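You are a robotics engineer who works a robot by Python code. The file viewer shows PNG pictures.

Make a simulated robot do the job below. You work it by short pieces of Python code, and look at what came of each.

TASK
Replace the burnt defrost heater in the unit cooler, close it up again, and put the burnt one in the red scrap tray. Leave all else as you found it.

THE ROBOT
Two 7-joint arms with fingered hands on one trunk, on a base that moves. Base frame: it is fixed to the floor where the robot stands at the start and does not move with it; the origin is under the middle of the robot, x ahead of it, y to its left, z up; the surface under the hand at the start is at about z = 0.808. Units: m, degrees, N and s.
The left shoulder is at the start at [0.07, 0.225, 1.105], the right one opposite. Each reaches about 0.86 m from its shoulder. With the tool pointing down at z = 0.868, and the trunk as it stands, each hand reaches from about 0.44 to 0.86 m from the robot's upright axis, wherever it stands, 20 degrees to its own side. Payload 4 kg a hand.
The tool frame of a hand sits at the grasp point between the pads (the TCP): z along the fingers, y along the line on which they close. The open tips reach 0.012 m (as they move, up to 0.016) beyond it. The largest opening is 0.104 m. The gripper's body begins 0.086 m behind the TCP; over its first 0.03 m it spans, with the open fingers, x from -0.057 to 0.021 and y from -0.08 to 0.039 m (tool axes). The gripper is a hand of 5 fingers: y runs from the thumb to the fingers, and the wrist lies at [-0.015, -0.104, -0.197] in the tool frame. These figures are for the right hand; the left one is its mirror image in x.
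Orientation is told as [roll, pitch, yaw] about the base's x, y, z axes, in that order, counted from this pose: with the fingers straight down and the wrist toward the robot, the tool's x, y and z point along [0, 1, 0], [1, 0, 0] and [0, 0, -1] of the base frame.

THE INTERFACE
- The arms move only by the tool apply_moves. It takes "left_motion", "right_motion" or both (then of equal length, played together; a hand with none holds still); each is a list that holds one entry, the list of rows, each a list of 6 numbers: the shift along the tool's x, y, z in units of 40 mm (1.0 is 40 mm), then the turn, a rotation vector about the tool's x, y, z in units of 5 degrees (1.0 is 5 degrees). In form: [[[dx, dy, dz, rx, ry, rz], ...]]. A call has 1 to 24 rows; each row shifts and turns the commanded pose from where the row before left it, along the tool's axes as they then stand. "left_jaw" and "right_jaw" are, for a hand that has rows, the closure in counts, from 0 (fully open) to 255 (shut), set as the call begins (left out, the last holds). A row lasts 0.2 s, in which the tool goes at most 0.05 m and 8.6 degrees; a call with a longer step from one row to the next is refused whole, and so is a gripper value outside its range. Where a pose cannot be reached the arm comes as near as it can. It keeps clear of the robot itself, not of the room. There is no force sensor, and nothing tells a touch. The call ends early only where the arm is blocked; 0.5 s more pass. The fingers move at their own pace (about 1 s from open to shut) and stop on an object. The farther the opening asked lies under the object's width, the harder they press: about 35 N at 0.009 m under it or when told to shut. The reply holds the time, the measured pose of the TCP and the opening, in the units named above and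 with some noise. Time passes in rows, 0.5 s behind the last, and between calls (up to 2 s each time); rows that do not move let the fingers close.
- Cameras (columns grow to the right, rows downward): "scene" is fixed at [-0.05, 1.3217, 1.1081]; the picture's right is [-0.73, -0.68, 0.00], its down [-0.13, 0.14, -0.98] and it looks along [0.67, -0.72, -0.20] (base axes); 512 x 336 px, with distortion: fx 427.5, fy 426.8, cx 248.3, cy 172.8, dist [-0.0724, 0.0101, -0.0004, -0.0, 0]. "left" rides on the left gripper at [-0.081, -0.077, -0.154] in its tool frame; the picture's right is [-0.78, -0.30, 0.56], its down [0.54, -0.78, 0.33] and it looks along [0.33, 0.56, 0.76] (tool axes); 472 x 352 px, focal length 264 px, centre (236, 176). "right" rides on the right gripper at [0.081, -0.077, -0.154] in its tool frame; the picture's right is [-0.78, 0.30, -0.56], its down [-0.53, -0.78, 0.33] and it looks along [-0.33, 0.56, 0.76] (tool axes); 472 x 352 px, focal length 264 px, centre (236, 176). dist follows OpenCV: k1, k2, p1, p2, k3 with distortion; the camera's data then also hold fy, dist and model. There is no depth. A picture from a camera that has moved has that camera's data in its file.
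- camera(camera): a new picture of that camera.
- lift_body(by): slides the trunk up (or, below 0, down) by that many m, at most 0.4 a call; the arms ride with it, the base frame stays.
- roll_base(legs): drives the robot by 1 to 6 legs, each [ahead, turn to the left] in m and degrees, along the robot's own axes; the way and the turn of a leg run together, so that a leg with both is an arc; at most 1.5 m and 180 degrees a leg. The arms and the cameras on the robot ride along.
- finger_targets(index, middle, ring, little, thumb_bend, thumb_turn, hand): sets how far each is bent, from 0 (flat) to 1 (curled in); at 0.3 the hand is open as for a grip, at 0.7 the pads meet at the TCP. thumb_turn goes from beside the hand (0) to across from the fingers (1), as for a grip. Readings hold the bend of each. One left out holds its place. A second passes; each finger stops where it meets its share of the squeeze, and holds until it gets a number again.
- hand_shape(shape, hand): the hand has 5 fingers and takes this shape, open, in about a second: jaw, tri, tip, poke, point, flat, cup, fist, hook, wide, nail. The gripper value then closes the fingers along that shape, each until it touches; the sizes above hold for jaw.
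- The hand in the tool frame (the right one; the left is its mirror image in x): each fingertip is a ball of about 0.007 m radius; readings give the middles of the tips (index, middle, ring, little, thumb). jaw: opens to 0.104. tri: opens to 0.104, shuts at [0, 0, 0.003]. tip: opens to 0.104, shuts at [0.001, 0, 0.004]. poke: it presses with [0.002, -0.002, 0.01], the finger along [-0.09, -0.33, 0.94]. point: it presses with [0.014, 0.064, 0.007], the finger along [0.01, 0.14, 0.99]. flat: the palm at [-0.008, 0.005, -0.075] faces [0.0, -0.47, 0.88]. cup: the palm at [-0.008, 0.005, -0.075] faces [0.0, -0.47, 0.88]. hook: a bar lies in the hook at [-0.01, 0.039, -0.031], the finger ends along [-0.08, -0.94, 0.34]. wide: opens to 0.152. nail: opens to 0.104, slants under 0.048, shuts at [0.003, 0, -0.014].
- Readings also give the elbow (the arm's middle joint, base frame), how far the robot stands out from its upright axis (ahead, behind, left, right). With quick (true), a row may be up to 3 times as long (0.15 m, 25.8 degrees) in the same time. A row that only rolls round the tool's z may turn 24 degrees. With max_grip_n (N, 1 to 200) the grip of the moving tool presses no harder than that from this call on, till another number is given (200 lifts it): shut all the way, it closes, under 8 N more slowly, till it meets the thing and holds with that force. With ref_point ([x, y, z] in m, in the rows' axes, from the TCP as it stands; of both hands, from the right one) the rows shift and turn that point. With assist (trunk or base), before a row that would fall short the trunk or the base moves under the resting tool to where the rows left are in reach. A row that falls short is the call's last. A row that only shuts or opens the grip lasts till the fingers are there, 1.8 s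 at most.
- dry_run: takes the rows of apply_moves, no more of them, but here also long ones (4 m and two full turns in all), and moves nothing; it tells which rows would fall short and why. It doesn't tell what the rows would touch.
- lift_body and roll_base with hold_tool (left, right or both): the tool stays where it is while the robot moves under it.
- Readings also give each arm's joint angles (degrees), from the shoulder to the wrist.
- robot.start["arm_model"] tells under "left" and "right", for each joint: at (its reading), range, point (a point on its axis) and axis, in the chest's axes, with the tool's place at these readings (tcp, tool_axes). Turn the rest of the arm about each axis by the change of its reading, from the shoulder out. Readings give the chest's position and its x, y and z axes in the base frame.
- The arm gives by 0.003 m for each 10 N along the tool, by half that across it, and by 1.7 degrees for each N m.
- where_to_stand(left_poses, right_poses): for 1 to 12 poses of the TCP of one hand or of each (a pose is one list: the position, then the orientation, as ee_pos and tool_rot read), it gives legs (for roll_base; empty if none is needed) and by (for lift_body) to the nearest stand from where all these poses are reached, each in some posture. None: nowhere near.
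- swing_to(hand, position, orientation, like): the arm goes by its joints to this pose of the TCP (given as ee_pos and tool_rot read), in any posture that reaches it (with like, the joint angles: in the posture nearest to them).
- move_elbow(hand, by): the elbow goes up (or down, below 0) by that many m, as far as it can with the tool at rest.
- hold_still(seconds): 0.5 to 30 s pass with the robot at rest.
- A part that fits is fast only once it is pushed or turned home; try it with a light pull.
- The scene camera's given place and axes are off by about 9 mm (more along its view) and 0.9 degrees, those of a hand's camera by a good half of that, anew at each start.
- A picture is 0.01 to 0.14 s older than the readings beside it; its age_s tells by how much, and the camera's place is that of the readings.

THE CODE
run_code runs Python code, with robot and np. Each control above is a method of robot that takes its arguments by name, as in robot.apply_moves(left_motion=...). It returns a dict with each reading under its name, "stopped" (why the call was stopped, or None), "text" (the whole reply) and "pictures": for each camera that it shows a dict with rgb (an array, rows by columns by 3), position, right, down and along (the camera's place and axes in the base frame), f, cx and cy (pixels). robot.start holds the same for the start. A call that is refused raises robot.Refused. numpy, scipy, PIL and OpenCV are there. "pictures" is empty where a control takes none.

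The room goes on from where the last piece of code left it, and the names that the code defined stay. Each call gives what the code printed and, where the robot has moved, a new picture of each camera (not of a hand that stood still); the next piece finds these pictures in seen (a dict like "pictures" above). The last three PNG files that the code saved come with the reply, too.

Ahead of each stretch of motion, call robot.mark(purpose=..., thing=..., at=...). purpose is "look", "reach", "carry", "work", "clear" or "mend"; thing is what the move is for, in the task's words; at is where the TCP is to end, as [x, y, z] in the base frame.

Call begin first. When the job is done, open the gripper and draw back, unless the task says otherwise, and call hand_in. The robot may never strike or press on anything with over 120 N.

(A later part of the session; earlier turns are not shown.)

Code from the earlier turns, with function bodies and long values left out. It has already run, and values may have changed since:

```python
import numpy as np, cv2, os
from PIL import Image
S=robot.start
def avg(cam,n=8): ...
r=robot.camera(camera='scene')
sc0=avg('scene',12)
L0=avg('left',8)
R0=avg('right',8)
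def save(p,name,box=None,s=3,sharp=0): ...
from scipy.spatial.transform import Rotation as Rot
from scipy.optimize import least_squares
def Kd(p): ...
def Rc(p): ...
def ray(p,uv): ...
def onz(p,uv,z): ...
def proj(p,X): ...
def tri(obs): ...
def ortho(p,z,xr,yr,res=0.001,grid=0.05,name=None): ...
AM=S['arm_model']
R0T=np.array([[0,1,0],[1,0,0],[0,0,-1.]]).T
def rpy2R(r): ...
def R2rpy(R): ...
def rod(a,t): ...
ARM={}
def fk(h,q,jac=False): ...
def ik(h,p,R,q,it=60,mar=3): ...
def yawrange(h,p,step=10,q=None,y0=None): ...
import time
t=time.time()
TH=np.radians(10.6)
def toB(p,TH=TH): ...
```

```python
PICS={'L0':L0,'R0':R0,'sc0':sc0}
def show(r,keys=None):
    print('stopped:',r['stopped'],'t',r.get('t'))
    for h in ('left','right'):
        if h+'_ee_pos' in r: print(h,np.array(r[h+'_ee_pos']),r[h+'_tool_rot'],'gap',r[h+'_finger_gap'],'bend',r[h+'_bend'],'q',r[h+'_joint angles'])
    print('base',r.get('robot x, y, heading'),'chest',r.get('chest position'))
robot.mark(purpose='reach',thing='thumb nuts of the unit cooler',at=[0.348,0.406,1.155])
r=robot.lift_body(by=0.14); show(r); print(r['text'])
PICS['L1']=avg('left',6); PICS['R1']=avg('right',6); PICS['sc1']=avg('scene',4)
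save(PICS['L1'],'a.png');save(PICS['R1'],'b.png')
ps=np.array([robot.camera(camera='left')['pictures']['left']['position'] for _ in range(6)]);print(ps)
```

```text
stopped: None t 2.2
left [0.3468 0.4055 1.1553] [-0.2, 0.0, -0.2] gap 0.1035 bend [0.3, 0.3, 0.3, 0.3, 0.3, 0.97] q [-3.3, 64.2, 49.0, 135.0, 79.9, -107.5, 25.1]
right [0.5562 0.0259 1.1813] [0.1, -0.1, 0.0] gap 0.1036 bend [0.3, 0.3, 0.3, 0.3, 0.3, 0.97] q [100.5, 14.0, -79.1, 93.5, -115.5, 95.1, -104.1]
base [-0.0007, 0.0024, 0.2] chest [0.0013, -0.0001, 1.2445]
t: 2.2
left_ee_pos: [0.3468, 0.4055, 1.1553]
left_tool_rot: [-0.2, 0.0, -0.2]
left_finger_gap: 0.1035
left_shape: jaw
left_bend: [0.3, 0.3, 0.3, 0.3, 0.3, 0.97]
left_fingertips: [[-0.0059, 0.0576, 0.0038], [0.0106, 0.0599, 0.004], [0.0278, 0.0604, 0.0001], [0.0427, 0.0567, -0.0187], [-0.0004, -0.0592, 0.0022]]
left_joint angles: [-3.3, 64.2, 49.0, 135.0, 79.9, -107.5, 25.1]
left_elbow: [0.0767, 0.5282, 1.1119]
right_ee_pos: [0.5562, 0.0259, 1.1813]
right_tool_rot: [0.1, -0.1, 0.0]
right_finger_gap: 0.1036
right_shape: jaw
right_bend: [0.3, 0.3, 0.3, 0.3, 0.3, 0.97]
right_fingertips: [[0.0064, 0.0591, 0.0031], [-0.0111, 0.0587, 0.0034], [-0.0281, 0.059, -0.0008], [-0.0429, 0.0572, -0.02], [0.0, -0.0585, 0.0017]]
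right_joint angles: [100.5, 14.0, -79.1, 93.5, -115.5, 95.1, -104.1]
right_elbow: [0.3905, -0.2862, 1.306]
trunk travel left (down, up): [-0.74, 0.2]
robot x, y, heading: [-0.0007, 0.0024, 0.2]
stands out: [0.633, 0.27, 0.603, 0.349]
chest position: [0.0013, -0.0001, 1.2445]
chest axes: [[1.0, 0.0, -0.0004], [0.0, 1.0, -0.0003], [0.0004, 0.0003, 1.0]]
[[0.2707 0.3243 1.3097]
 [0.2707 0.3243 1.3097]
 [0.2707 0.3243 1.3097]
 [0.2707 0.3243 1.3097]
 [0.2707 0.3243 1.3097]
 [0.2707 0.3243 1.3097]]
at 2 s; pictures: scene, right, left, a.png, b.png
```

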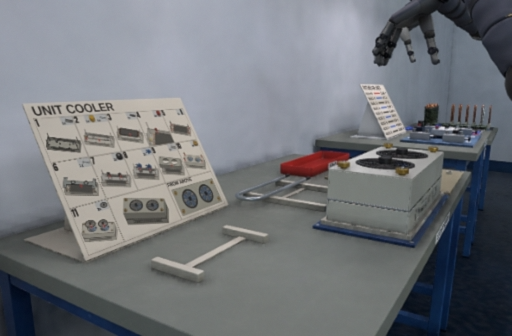

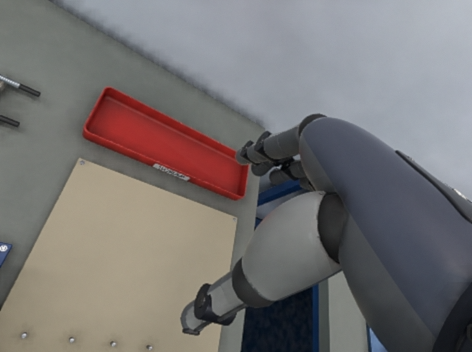

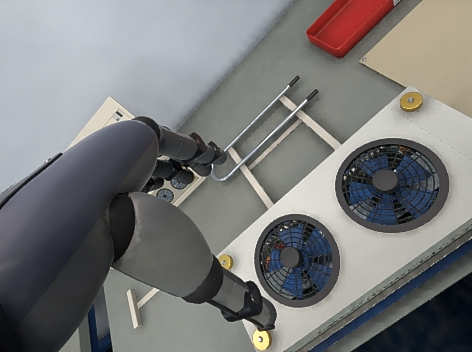

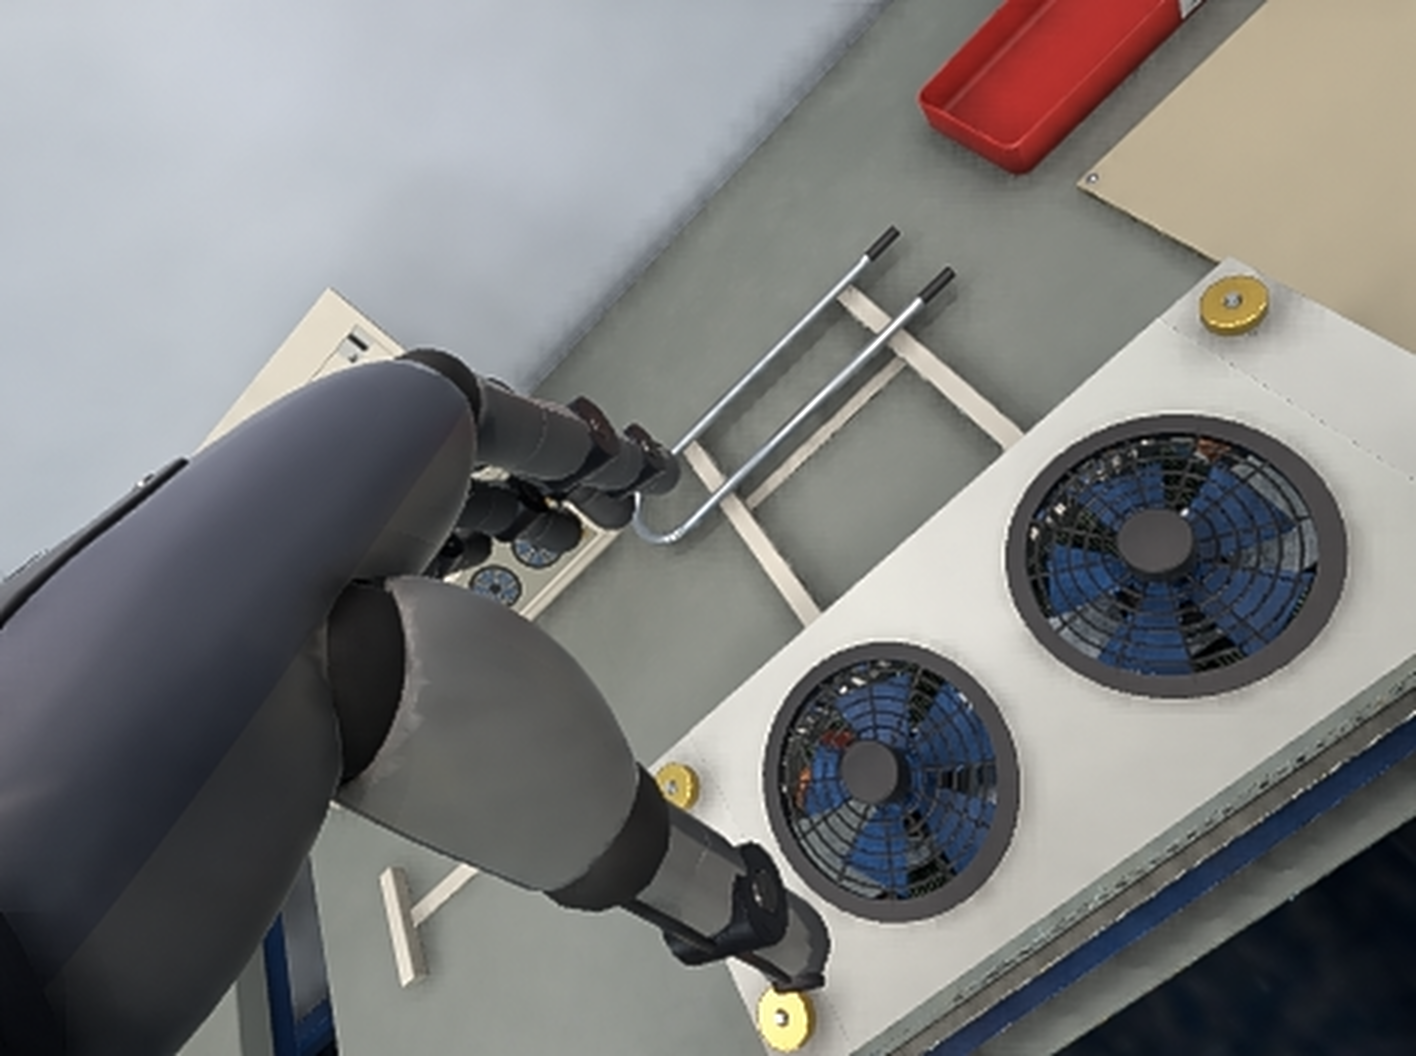

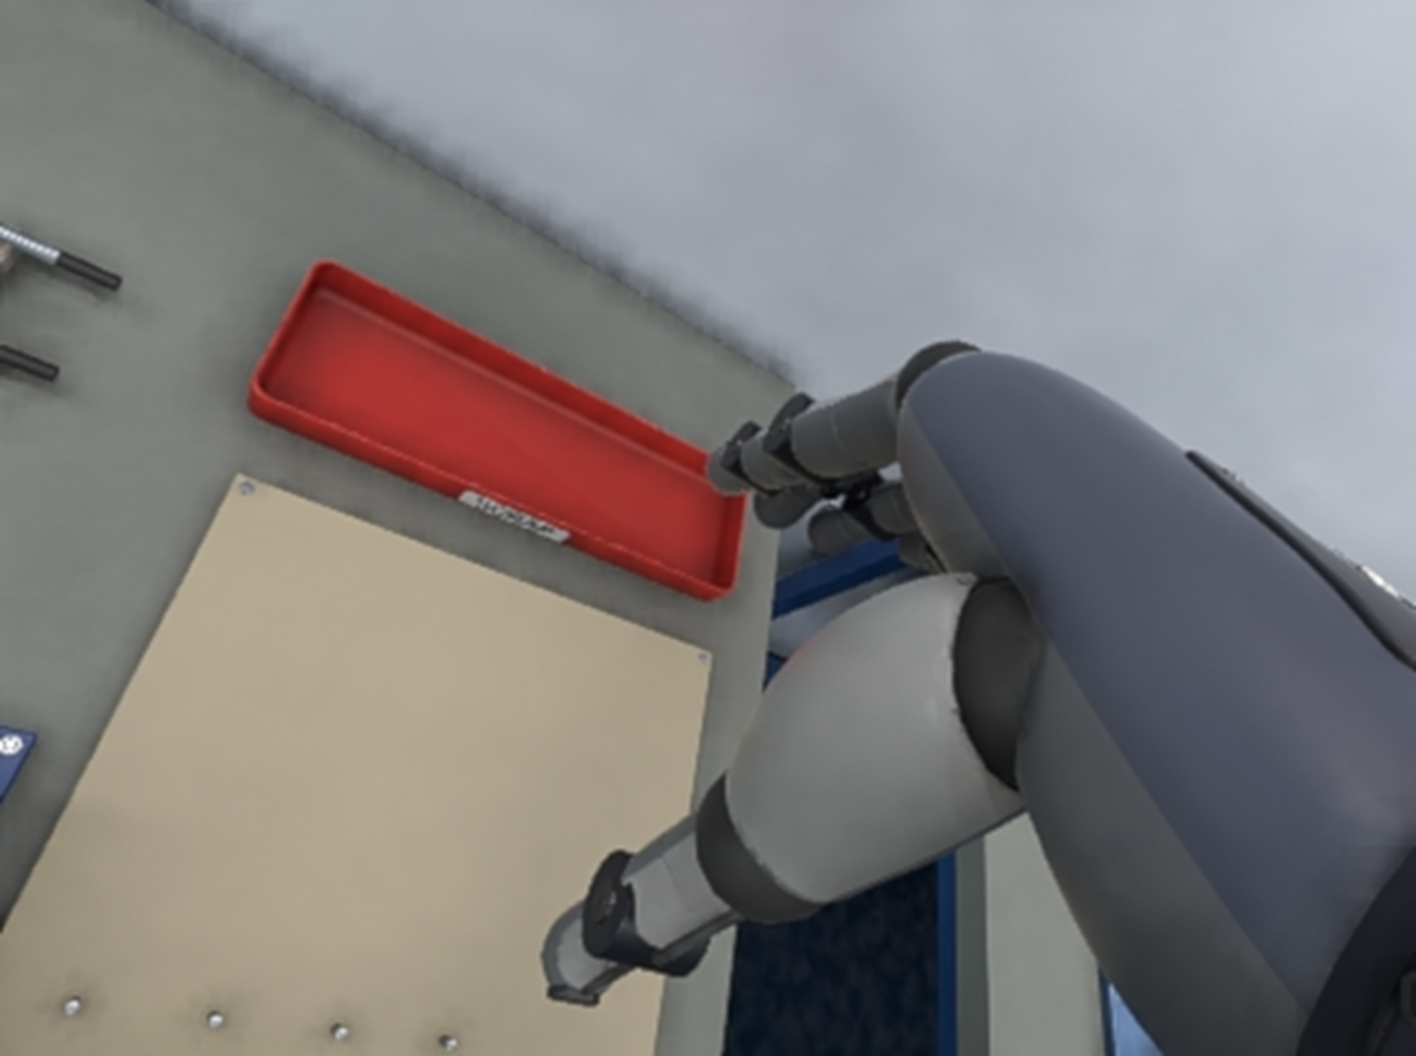

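```python
L1=PICS['L1'];R1=PICS['R1']
def T3(*a): return (a[0]/3-1/3,a[1]/3-1/3)
for n,o in dict(nutFR=[(L0,T3(1208,50)),(L1,T3(1232,300))],hubR=[(L0,T3(1093,385)),(L1,T3(1154,540))],hubL=[(L0,T3(700,730)),(L1,T3(871,771))],
   bscrew=[(L0,T3(1046,15)),(L1,T3(1091,178)),(R0,T3(279,378)),(R1,T3(246,487))],bscrewL=[(L0,T3(1046,15)),(L1,T3(1091,178))],bscrewR=[(R0,T3(279,378)),(R1,T3(246,487))],
   h1=[(L0,T3(815,97)),(L1,T3(895,230)),(R0,T3(115,113)),(R1,T3(118,283))],h2=[(L0,T3(875,137)),(L1,T3(950,271)),(R0,T3(34,211)),(R1,T3(55,373))],
   corner=[(L0,T3(1206,8)),(L1,T3(1228,258))],poster=[(L0,T3(125,163)),(L1,T3(329,288)),(sc0,(10+853/5,80+90/5))],
   peg=[(R0,T3(52,1049)),(R1,T3(72,1005))]).items():
    X,e=tri(o); print(n,X,toB(X),e)
def orthoB(p,z,ur,vr,res=0.001,grid=0.05,name=None):
    q=dict(p); Rz=Rot.from_euler('z',-TH).as_matrix()
    for k in ['position','right','down','along']: q[k]=Rz@np.array(p[k])
    return ortho(q,z,ur,vr,res,grid,name)
orthoB(L1,0.938,(0.3,0.6),(0.05,0.55),0.0004,0.05,'a.png')
orthoB(L1,0.82,(0.25,1.0),(-0.1,1.0),0.0008,0.1,'b.png')
orthoB(R1,0.812,(0.3,1.05),(-0.45,0.3),0.0008,0.1,'c.png');
```

```text
nutFR [0.476  0.2065 0.946 ] [0.5059 0.1154 0.946 ] [array([-0.2,  0.1]), array([ 0.1, -0. ])]
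hubR [0.3986 0.2915 0.944 ] [0.4454 0.2133 0.944 ] [array([-0.2,  0.1]), array([ 0.1, -0. ])]
hubL [0.3644 0.448  0.9514] [0.4406 0.3733 0.9514] [array([ 0.1, -0.6]), array([-0.1,  0.4])]
bscrew [0.68   0.1744 0.8289] [0.7005 0.0464 0.8289] [array([-1.1, -0.8]), array([-0.2,  1.1]), array([ 0.5, -1. ]), array([0.5, 1.7])]
bscrewL [0.6956 0.1676 0.813 ] [0.7146 0.0368 0.813 ] [array([-0.1,  0.1]), array([ 0.1, -0. ])]
bscrewR [0.6945 0.1804 0.7985] [0.7158 0.0495 0.7985] [array([-0.5, -0.1]), array([0.4, 0.1])]
h1 [0.7448 0.2935 0.8399] [0.7861 0.1515 0.8399] [array([-0.6, -0.2]), array([0.1, 0.6]), array([ 0.2, -2.2]), array([0.7, 1.8])]
h2 [0.6794 0.281  0.8388] [0.7195 0.1512 0.8388] [array([-0.7, -0.5]), array([-0.1,  0.7]), array([-0.3, -1.2]), array([1.1, 1.6])]
corner [0.5025 0.191  0.9344] [0.5291 0.0953 0.9344] [array([-0.5,  0.2]), array([ 0.3, -0.1])]
poster [0.8124 0.6394 1.0791] [0.9161 0.479  1.0791] [array([-2.6, -1.7]), array([0.1, 0.2]), array([0.2, 1.5])]
peg [0.426  0.0944 0.8095] [0.4361 0.0145 0.8095] [array([-0.6, -0.1]), array([0.4, 0.1])]
at 2 s; pictures: a.png, b.png, c.png
```

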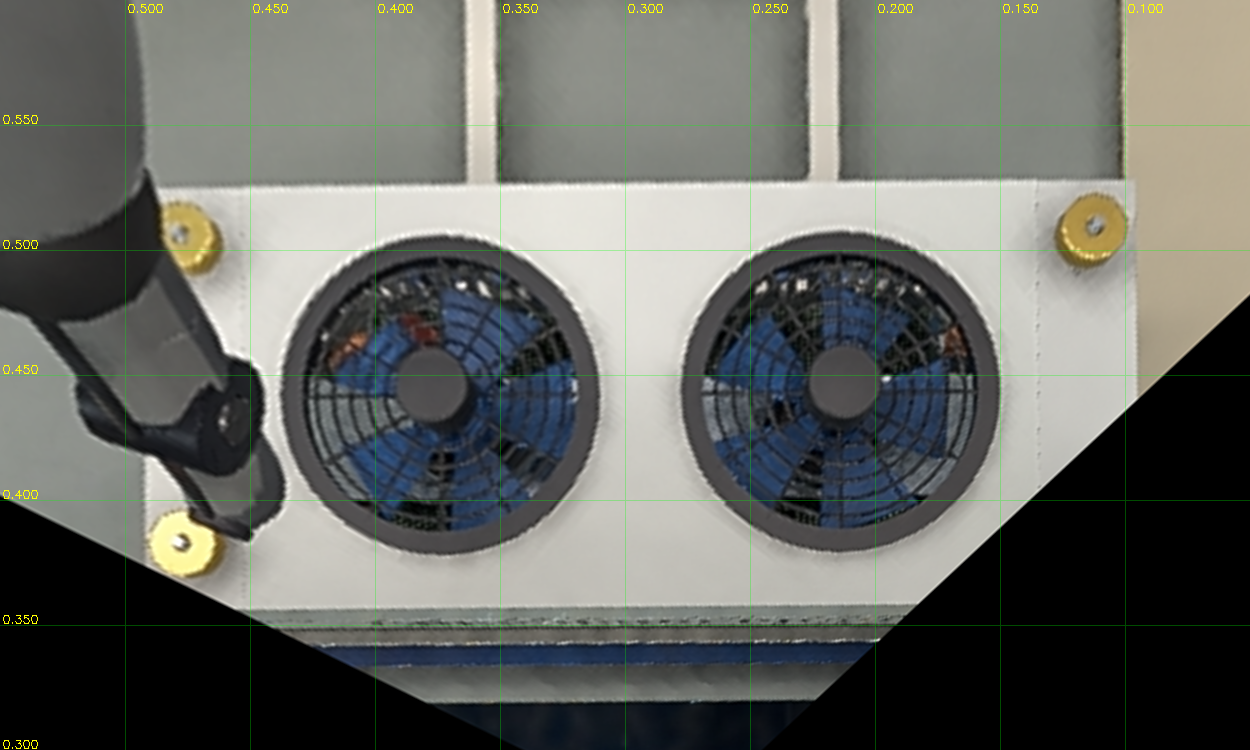

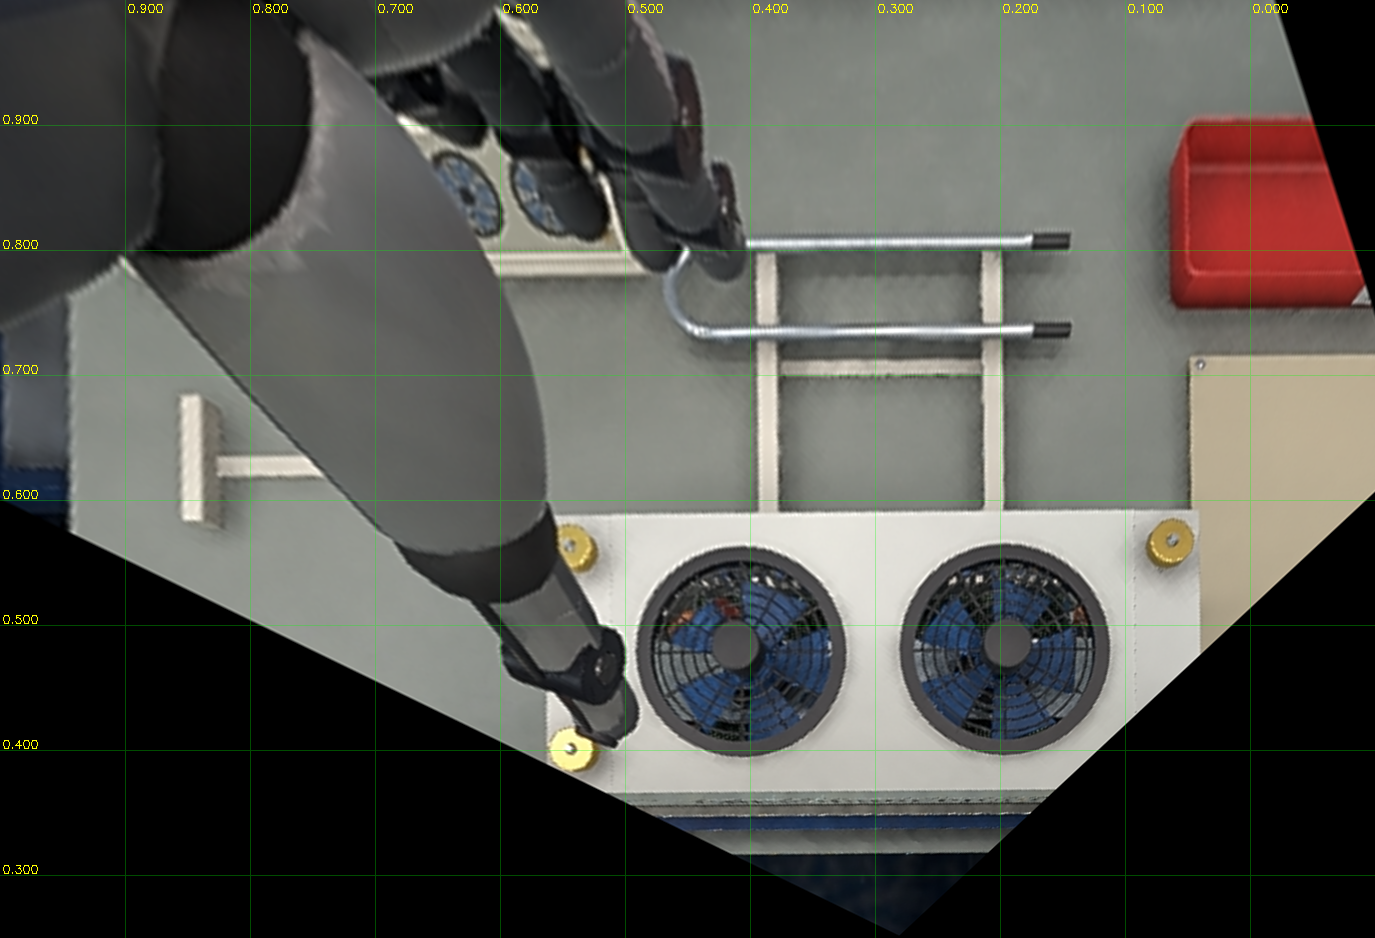

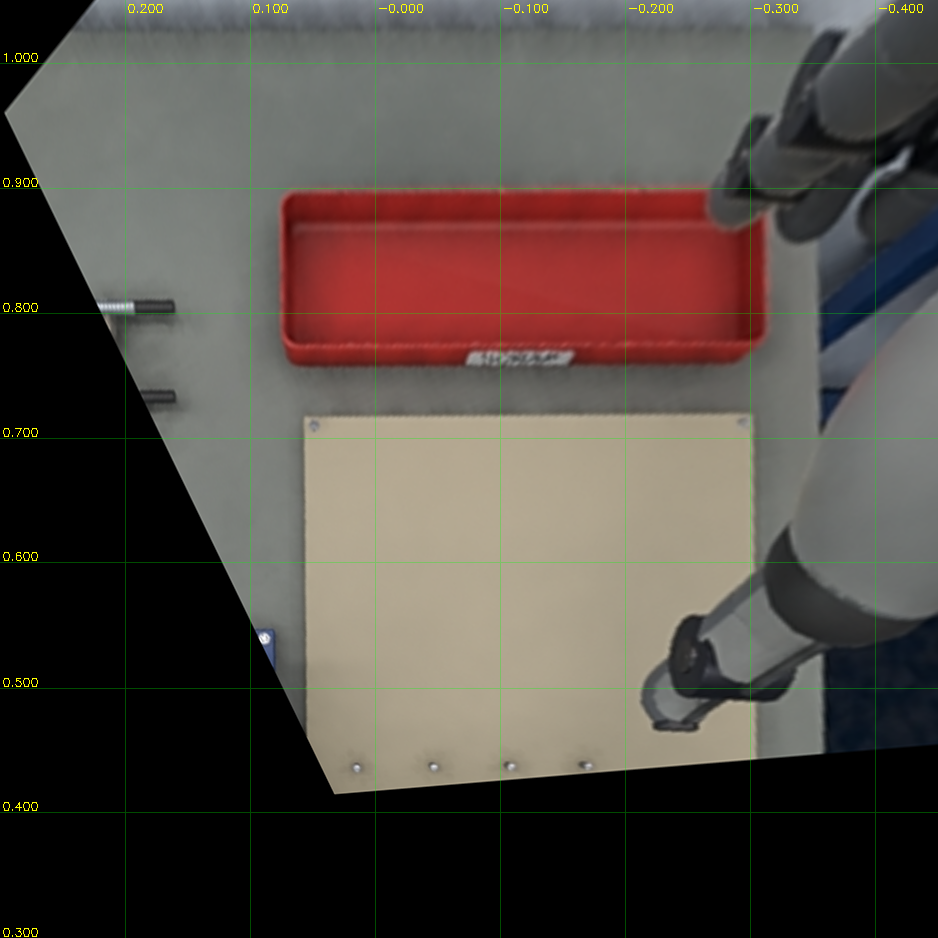

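```python
TH=np.radians(10.9)
def toB(p): p=np.array(p,float); return np.array([p[0]*np.cos(TH)+p[1]*np.sin(TH),-p[0]*np.sin(TH)+p[1]*np.cos(TH),p[2]])
def toW(p): p=np.array(p,float); return np.array([p[0]*np.cos(TH)-p[1]*np.sin(TH),p[0]*np.sin(TH)+p[1]*np.cos(TH),p[2]])
def drive(s,legs):
    x,y,h=s
    for a,t in legs:
        tr=np.radians(t); c=a*(np.sinc(tr/2/np.pi)); x+=c*np.cos(np.radians(h)+tr/2); y+=c*np.sin(np.radians(h)+tr/2); h+=t
    return np.array([x,y,h])
tgt=np.r_[toW([-0.05,0.292,0])[:2],10.9]
f=lambda z: drive([0,0,0],[[-0.05,-62],[z[0],0],[z[1],72.9]])[:2]-tgt[:2]
z=least_squares(f,[-0.3,0.05]).x; print(z,tgt)
robot.mark(purpose='reach',thing='thumb nuts of the unit cooler',at=[0.16,0.74,1.155])
r=robot.roll_base(legs=[[-0.05,-62],[float(z[0]),0]]); show(r)
ST={}
def snap(tag,r,cams=('left','right'),n=4):
    for c in cams:
        p=avg(c,n); p['r']=r; p['cam']=c; PICS[c[0].upper()+str(tag)]=p
snap(2,r)
b=r['robot x, y, heading']; print('end would be',drive(b,[[z[1],10.9-b[2]]]),tgt)
save(PICS['L2'],'a.png');save(PICS['R2'],'b.png')
```

```text
[-0.3377  0.1128] [-0.1043  0.2773 10.9   ]
stopped: None t 7.6
left [0.3204 0.2062 1.1557] [-0.1, 0.1, -62.1] gap 0.1035 bend [0.3, 0.3, 0.3, 0.3, 0.3, 0.97] q [-3.2, 64.3, 48.9, 135.0, 80.0, -107.5, 25.3]
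right [ 0.0831 -0.156   1.182 ] [0.0, 0.1, -62.1] gap 0.1036 bend [0.3, 0.3, 0.3, 0.3, 0.3, 0.97] q [100.5, 14.1, -79.1, 93.5, -115.4, 95.1, -104.2]
base [-0.1989, 0.326, -62.2] chest [-0.1982, 0.3231, 1.2444]
end would be [-0.104   0.2804 10.9   ] [-0.1043  0.2773 10.9   ]
at 8 s; pictures: scene, right, left, a.png, b.png
```

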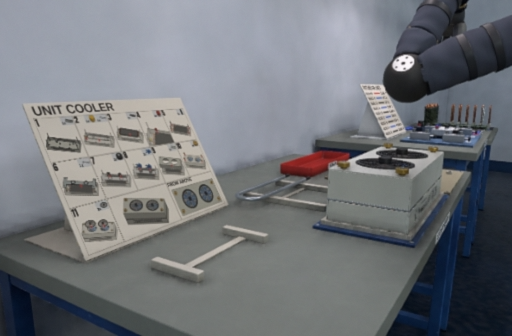

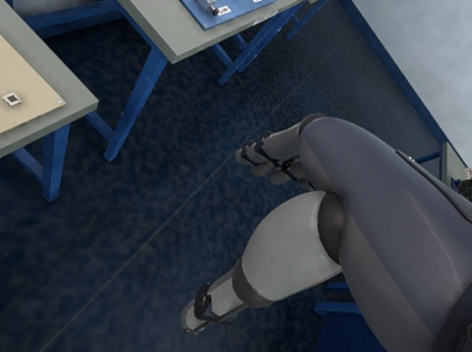

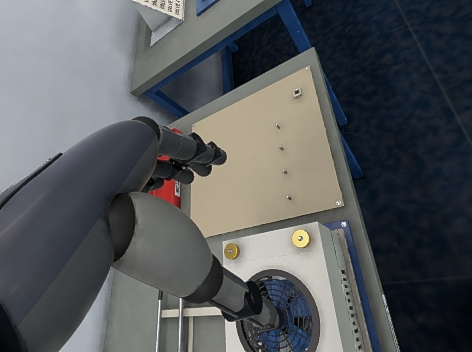

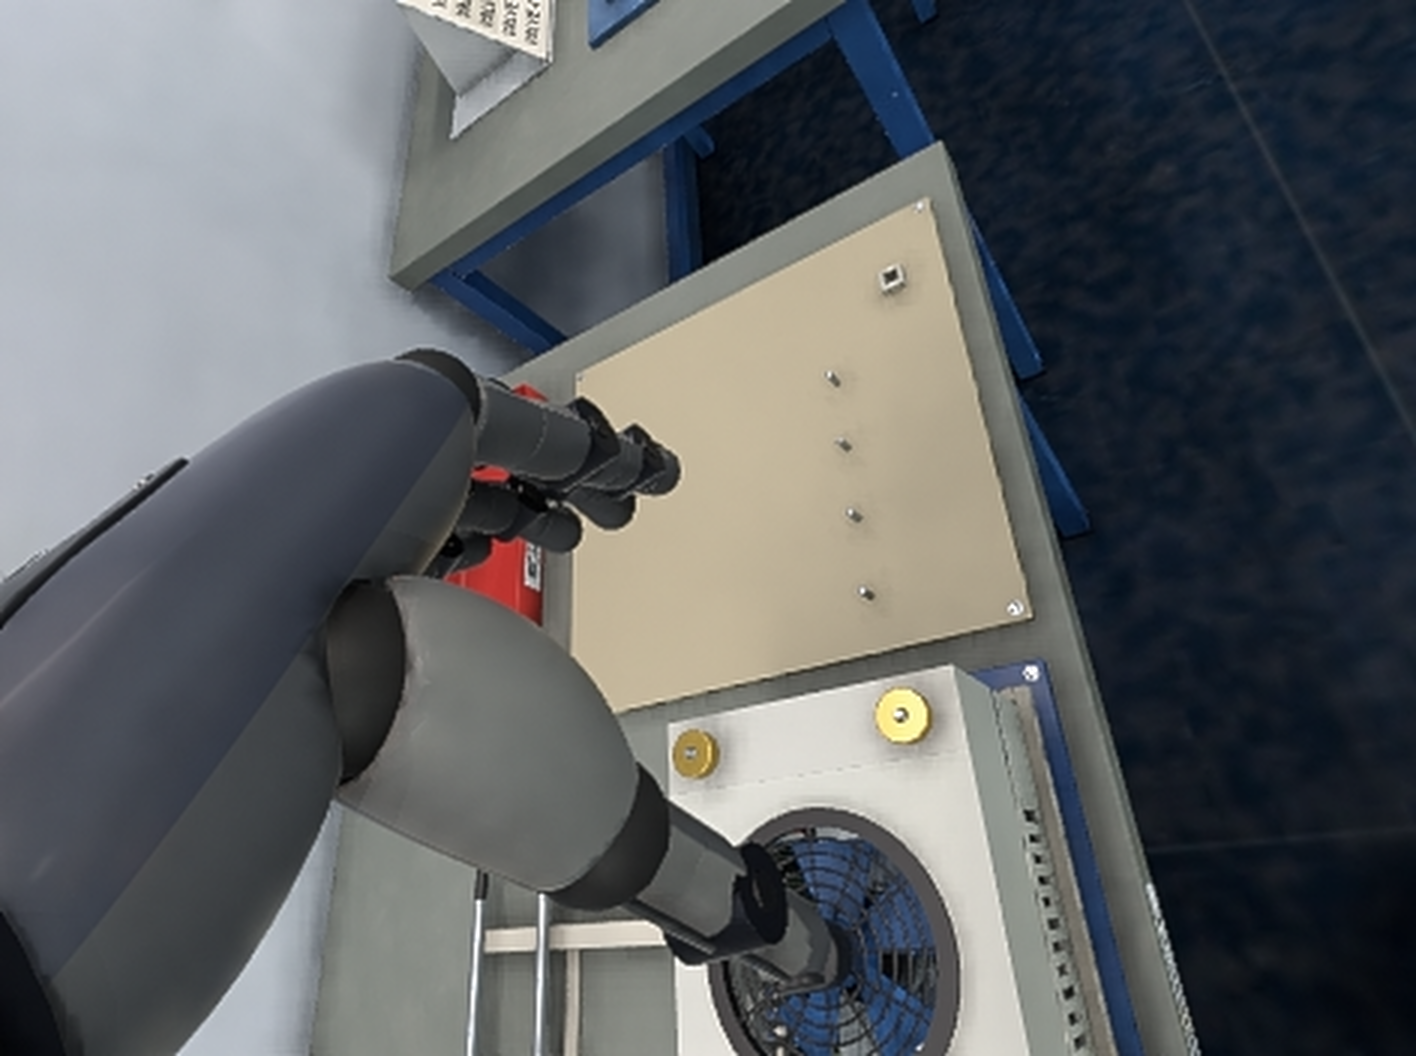

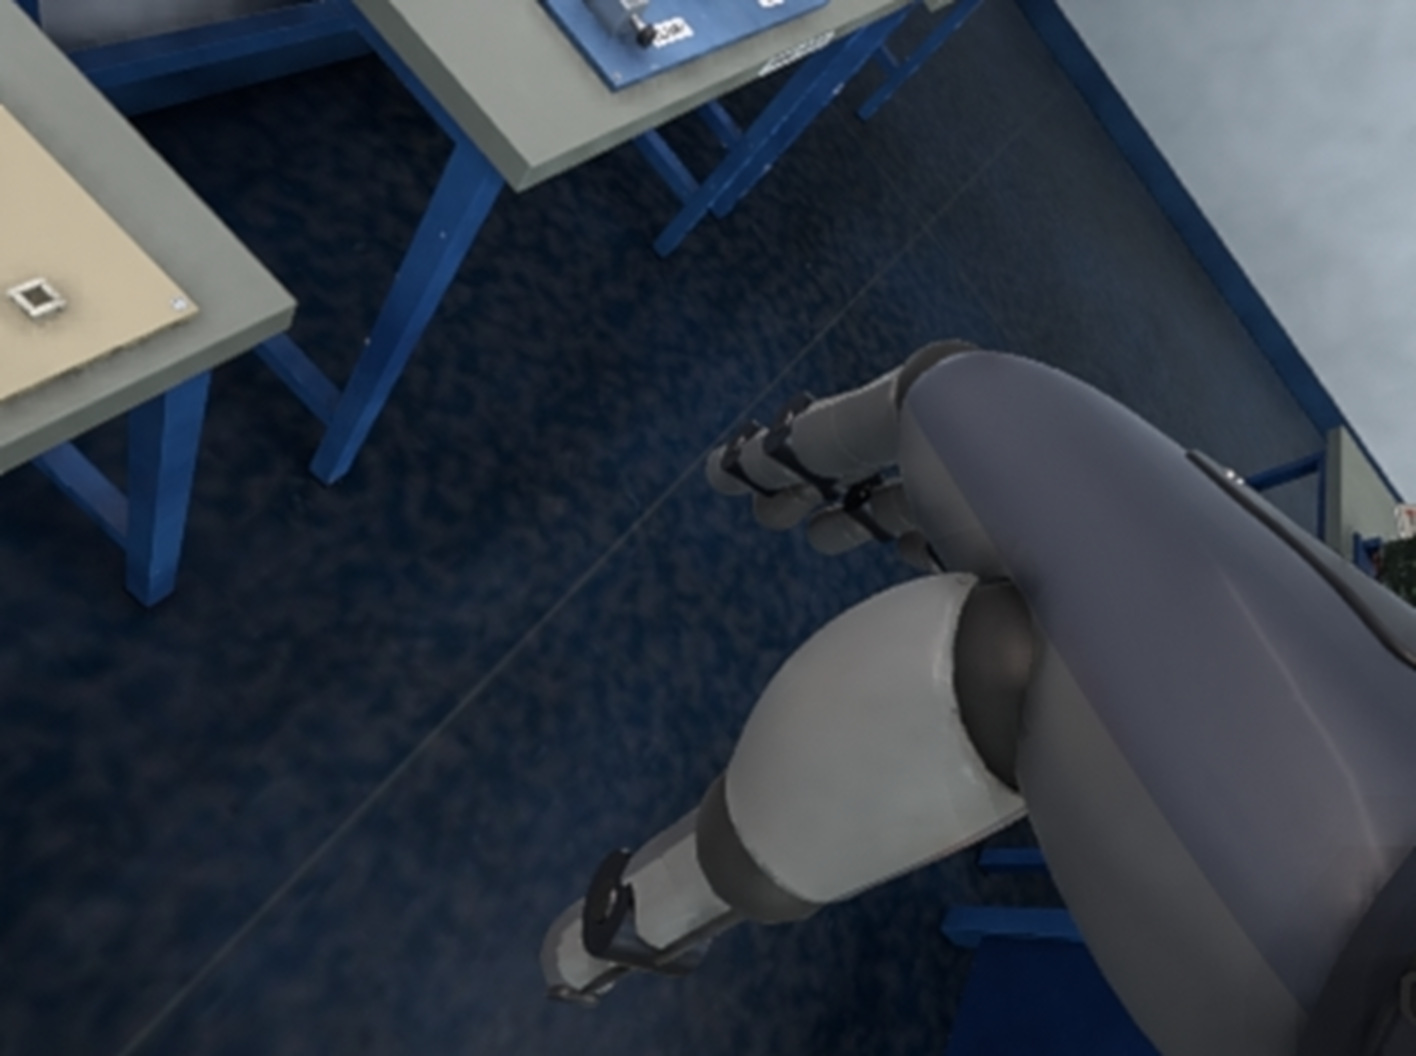

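```python
r=robot.roll_base(legs=[[0.1128,73.0]]); show(r); print(r['stands out'])
snap(3,r)
print(toB(r['chest position']))
save(PICS['L3'],'a.png');save(PICS['R3'],'b.png')
```

```text
stopped: None t 11.3
left [0.1596 0.7414 1.1548] [-0.1, 0.0, 11.1] gap 0.1035 bend [0.3, 0.3, 0.3, 0.3, 0.3, 0.97] q [-3.2, 64.4, 48.9, 134.9, 80.0, -107.4, 25.2]
right [0.4369 0.4077 1.1819] [-0.1, 0.0, 11.1] gap 0.1036 bend [0.3, 0.3, 0.3, 0.3, 0.3, 0.97] q [100.6, 14.0, -79.1, 93.4, -115.4, 95.1, -104.2]
base [-0.1019, 0.2807, 11.2] chest [-0.1039, 0.2774, 1.2444]
[0.632, 0.27, 0.603, 0.349]
[-0.0496  0.292   1.2444]
at 11 s; pictures: scene, right, left, a.png, b.png
```

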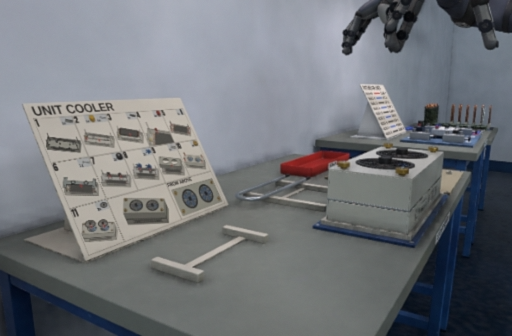

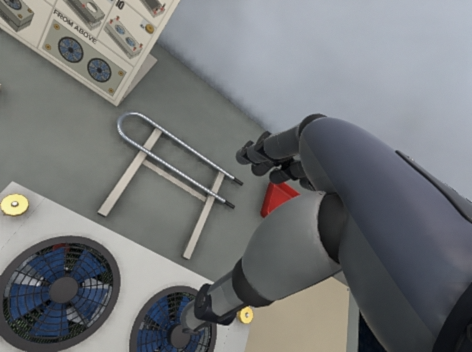

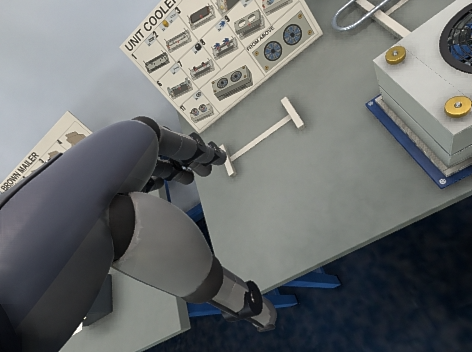

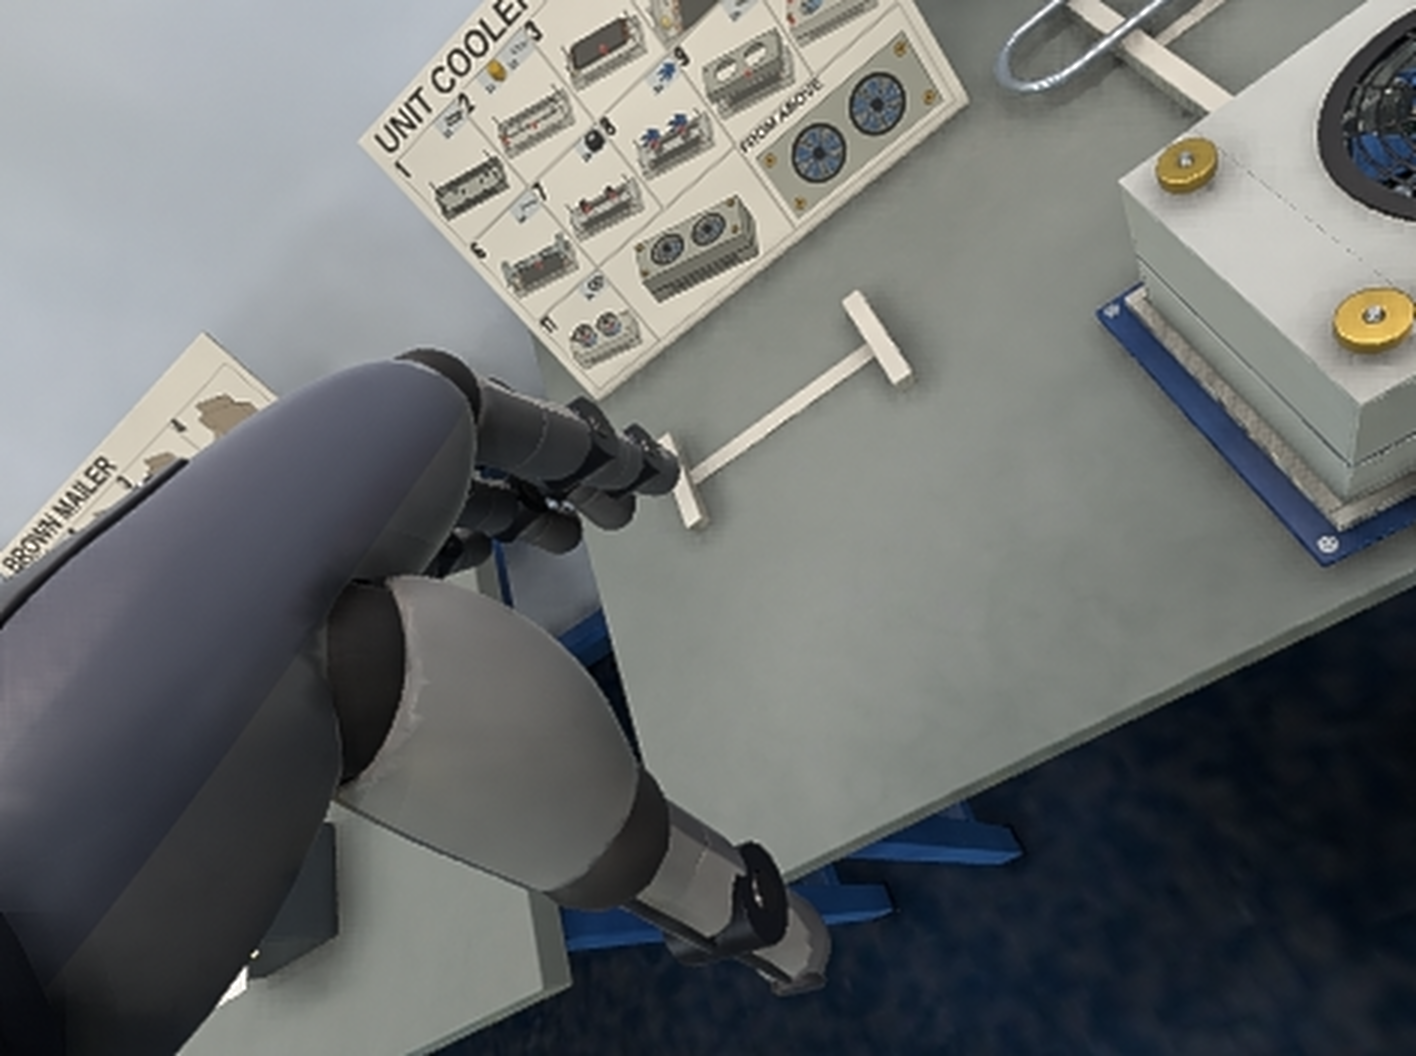

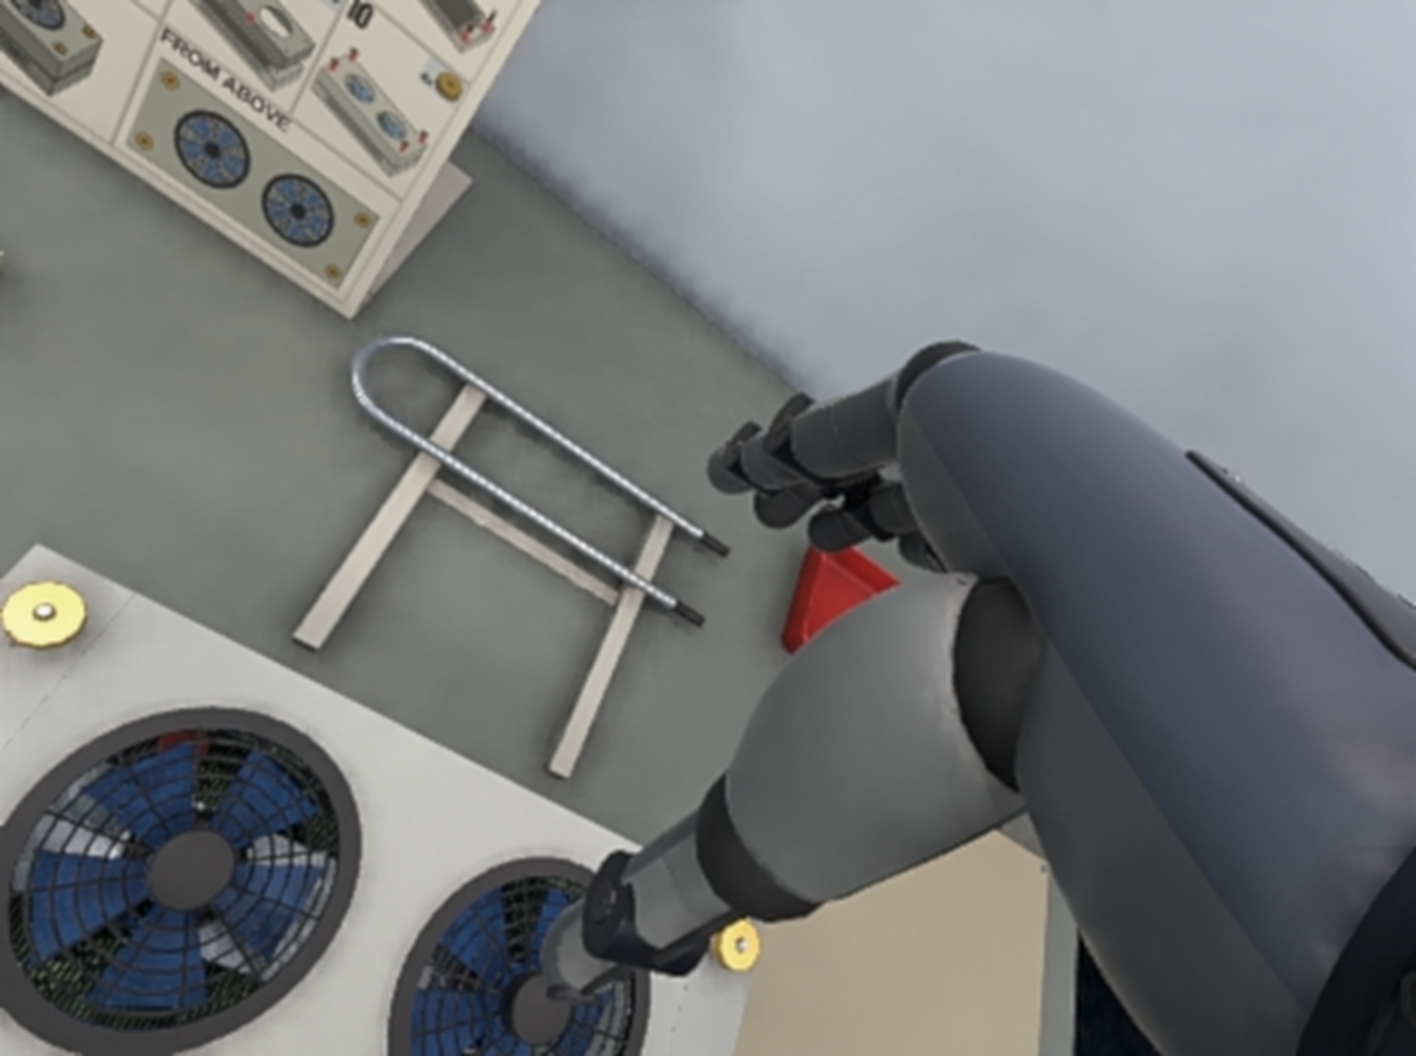

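```python
RzB=Rot.from_euler('z',-TH).as_matrix()
CAMT={'right':(np.array([0.081,-0.077,-0.154]),None),'left':(np.array([-0.081,-0.077,-0.154]),None)}
for k,h in (('L0','left'),('R0','right')):
    PICS[k]['r']=S; PICS[k]['cam']=h
PICS['L1']['cam']='left';PICS['R1']['cam']='right';PICS['sc0']['cam']='scene';PICS['sc1']['cam']='scene'
# nominal camera pose in tool frame
NOM={}
for h in ('left','right'):
    a=[];b=[]
    for k in (0,2,3):
        p=PICS[h[0].upper()+str(k)]; rr=p['r']; Rt=rpy2R(rr[h+'_tool_rot'])
        a.append(Rt.T@(p['position']-np.array(rr[h+'_ee_pos']))); b.append(Rc(p)@Rt)
    print(h,np.array(a)); 
    NOM[h]=(np.mean(a,0),Rot.from_matrix(np.array(b)).mean().as_matrix()); print(NOM[h][1])
OBS={}
def ob(pic,s=3,o=(0,0),**k):
    for n,uv in k.items(): OBS[(pic,n)]=np.array([(uv[0]+.5)/s-.5+o[0],(uv[1]+.5)/s-.5+o[1]])
ob('L0',nFR=(1208,50),hubR=(1093,385),hubL=(700,730),bsFL=(1046,15),bcFL=(1029,26),h1=(815,97),h2=(875,137),cFR=(1206,8),pTR=(125,163))
ob('L1',nFR=(1232,300),nFL=(672,789),nNL=(781,1018),hubR=(1154,540),hubL=(871,771),bsFL=(1091,178),bcFL=(1077,184),h1=(895,230),h2=(950,271),cFR=(1228,258),pTR=(329,288))
ob('L2',nFR=(690,753),nNR=(900,715),cFR=(668,724),cNR=(951,665),bsNR=(919,207),bsFR=(580,379),p1=(865,592),p2=(852,513),p3=(841,441),p4=(829,375),sock=(891,276),tNR=(942,141))
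ob('L3',nFL=(1186,160),nNL=(1373,314),cFL=(1118,182),cNL=(1362,404),uFL=(1112,310),uNL=(1327,544),pBR=(969,102),pBL=(596,398),pTL=(358,142),pf1=(818,152),pf2=(877,104))
ob('R0',bsFL=(279,378),bcFL=(268,362),bsFR=(818,613),h1=(115,113),h2=(34,211),p1=(52,1049))
ob('R1',bsFL=(246,487),bcFL=(238,474),bsFR=(704,657),h1=(118,283),h2=(55,373),p1=(72,1005),p2=(215,1019),p3=(340,1031),p4=(449,1043))
ob('R2',sock=(37,295),bsNR=(178,302),tNR=(297,303))
ob('R3',nFL=(43,611),nFR=(741,945),hubL=(191,869),cFL=(37,544),h1=(726,552),h2=(701,621),pBR=(352,319),pf1=(212,149),pf2=(297,210),bsFR=(1043,869))
ob('sc0',5,(10,80),pTL=(65,118),pTR=(853,90),pBL=(380,905),pBR=(1092,625),pf1=(899,592),pf2=(980,565))
ob('sc0',5,(220,100),cFL=(545,345),cNL=(963,393),cNR=(1117,262),cFR=(808,233),uFL=(487,625),uNL=(958,712),hubL=(828,286),hubR=(910,243),nFL=(618,308),nNL=(911,340),nNR=(1066,236),nFR=(841,217))
TIPS={'right':[(731,468),(780,503),(832,530),(575,962)],'left':[(656,470),(610,505),(556,528),(800,958)]}
CAL={'left':np.zeros(6),'right':np.zeros(6),'scene':np.zeros(6)}; DP={}
def camB(p,cal=None,d=None):
    cal=CAL[p['cam']] if cal is None else cal
    R=Rc(p); pos=np.array(p['position'])+R.T@cal[:3]; R=Rot.from_rotvec(cal[3:]).as_matrix()@R
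    pos=RzB@pos; R=R@RzB.T
    if d is not None: pos=pos+d[:3]; R=R@Rot.from_rotvec(d[3:]).as_matrix().T
    q=dict(p); q.update(position=pos,right=R[0],down=R[1],along=R[2]); return q
def camT(h,cal=None):
    cal=CAL[h] if cal is None else cal
    pos,R=NOM[h]; pos=pos+R.T@cal[:3]; R=Rot.from_rotvec(cal[3:]).as_matrix()@R
    return dict(position=pos,right=R[0],down=R[1],along=R[2],f=264.5,cx=236.,cy=176.)
def C(k): return camB(PICS[k],None,DP.get(k))
def bundle(verbose=True,tipw=1/1.5):
    global PT
    pics=sorted({k for k,n in OBS}); names=sorted({n for k,n in OBS if sum(1 for kk,nn in OBS if nn==n)>1})
    X0=[tri([(C(k),uv) for (k,nn),uv in OBS.items() if nn==n])[0] for n in names]
    by={k:([names.index(n) for (kk,n) in OBS if kk==k and n in names],np.array([uv for (kk,n),uv in OBS.items() if kk==k and n in names])) for k in pics}
    pics=[k for k in pics if len(by[k][0])]
    x0=np.r_[CAL['left'],CAL['right'],CAL['scene'],np.concatenate([DP.get(k,np.zeros(6)) for k in pics]),np.ravel(X0),0,0]
    def un(x): return {'left':x[:6],'right':x[6:12],'scene':x[12:18]},x[18:18+6*len(pics)].reshape(-1,6),x[18+6*len(pics):-2].reshape(-1,3)
    def f(x):
        cal,D,X=un(x); res=[]
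        for i,k in enumerate(pics):
            res.append((proj(camB(PICS[k],cal[PICS[k]['cam']],D[i]),X[by[k][0]])-by[k][1]).ravel()/0.5)
        for i,k in enumerate(pics): res.append(D[i]/(np.r_[[.0006]*3,[np.radians(.08)]*3] if k[0]!='s' else 1e-5))
        for h in cal: s=1.8 if h=='scene' else 1; res.append(cal[h]/np.r_[[.004*s]*3,[np.radians(.4*s)]*3])
        for h in TIPS:
            tp=np.array(S[h+'_fingertips'])[[0,1,2,4]]
            res.append((proj(camT(h,cal[h]),tp)-((np.array(TIPS[h])+.5)/3-.5)).ravel()*tipw)
        res.append(x[-2:]); return np.concatenate(res)
    sol=least_squares(f,x0,loss='soft_l1',f_scale=2,x_scale=0.001)
    cal,D,X=un(sol.x); CAL.update({h:v.copy() for h,v in cal.items()}); DP.update({k:D[i].copy() for i,k in enumerate(pics)}); PT={n:X[i].copy() for i,n in enumerate(names)}
    cov=np.linalg.inv(sol.jac.T@sol.jac); sd=np.sqrt(np.diag(cov))
    for i,h in enumerate(cal): print(h,np.round(cal[h][:3]*1000,1),np.round(np.degrees(cal[h][3:]),2),'sd',np.round(sd[6*i:6*i+3]*1000,1),np.round(np.degrees(sd[6*i+3:6*i+6]),2))
    print('cost',sol.cost,len(sol.fun)-len(x0))
    for (k,n),uv in OBS.items():
        if n in PT:
            e=proj(C(k),PT[n])[0]-uv
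            if np.linalg.norm(e)>1.0: print('  big',k,n,e)
    if verbose:
        for i,n in enumerate(names): print(n,PT[n],np.round(sd[18+6*len(pics)+3*i:][:3]*1000,1))
    for h in TIPS: print(h,'tips',np.round(proj(camT(h),np.array(S[h+'_fingertips'])[[0,1,2,4]])-((np.array(TIPS[h])+.5)/3-.5),1).tolist())
bundle()
```

```text
left [[-0.0829 -0.0787 -0.1547]
 [-0.0806 -0.0775 -0.1543]
 [-0.081  -0.0776 -0.1541]]
[[-0.7755 -0.2946  0.5583]
 [ 0.5344 -0.7772  0.3323]
 [ 0.336   0.5561  0.7602]]
right [[ 0.081  -0.0762 -0.1533]
 [ 0.0809 -0.0762 -0.1542]
 [ 0.0816 -0.0762 -0.1532]]
[[-0.7757  0.2964 -0.5571]
 [-0.5353 -0.7766  0.3322]
 [-0.3342  0.5559  0.7611]]
left [2.5 1.3 7.5] [ 0.11 -0.28 -0.2 ] sd [0.8 0.9 1.2] [0.15 0.15 0.1 ]
right [ 5.3  2.9 10.9] [ 0.04 -0.07  0.13] sd [0.8 0.8 1.2] [0.17 0.17 0.12]
scene [-7.  12.4 -1.5] [0.53 0.47 0.61] sd [3.3 3.9 3.7] [0.22 0.16 0.21]
cost 26.51480315887447 104
bcFL [0.7194 0.0409 0.8023] [1.9 1.3 2.2]
bsFL [0.7124 0.0336 0.8048] [1.8 1.2 2.2]
bsFR [ 0.7156 -0.3132  0.8013] [2.8 3.5 3.9]
bsNR [ 0.3484 -0.3118  0.8032] [2.1 3.5 4.2]
cFL [0.5293 0.492  0.9245] [1.2 1.  1.7]
cFR [0.53   0.0921 0.9251] [1.6 1.2 2.1]
cNL [0.3603 0.4918 0.9254] [1.2 1.1 2. ]
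cNR [0.3616 0.0912 0.9234] [1.3 1.2 2.5]
h1 [0.8014 0.1423 0.8163] [2.  1.3 2.1]
h2 [0.7324 0.1424 0.8158] [1.7 1.2 2. ]
hubL [0.4444 0.372  0.9415] [1.  0.7 1.6]
hubR [0.4451 0.2122 0.9405] [1.2 0.8 2. ]
nFL [0.5047 0.4706 0.9389] [1.1 0.9 1.6]
nFR [0.506  0.1135 0.9386] [1.2 1.  1.8]
nNL [0.3852 0.4709 0.9397] [1.  0.9 1.6]
nNR [0.3857 0.1133 0.9381] [1.3 1.1 2.4]
p1 [0.4404 0.0009 0.8131] [1.1 1.  2.7]
p2 [ 0.4404 -0.0596  0.8146] [1.2 1.4 3.1]
p3 [ 0.4406 -0.1204  0.814 ] [1.3 1.7 3.2]
p4 [ 0.4407 -0.1792  0.8176] [1.3 2.1 3.4]
pBL [0.792  0.8983 0.8026] [3.1 2.4 3.1]
pBR [0.7921 0.4808 0.8013] [2.4 1.5 2.5]
pTL [0.9383 0.8991 1.0611] [4.  2.4 2.5]
pTR [0.9407 0.4798 1.0602] [2.8 1.6 1.9]
pf1 [0.8136 0.5999 0.8421] [2.5 1.5 2.4]
pf2 [0.8129 0.5417 0.8422] [2.5 1.4 2.4]
sock [ 0.3795 -0.2497  0.8119] [2.1 2.9 3.9]
tNR [ 0.3202 -0.38    0.7917] [2.1 4.2 4.6]
uFL [0.5419 0.5089 0.8049] [1.8 1.5 2.2]
uNL [0.3478 0.5095 0.8061] [1.3 1.3 2.2]
right tips [[-0.6, 0.0], [-0.8, 1.0], [0.6, 1.2], [0.8, -0.9]]
left tips [[0.5, 2.2], [0.3, -0.3], [0.2, 1.1], [-1.9, -2.9]]
at 11 s; pictures: none, as the robot has not moved
```

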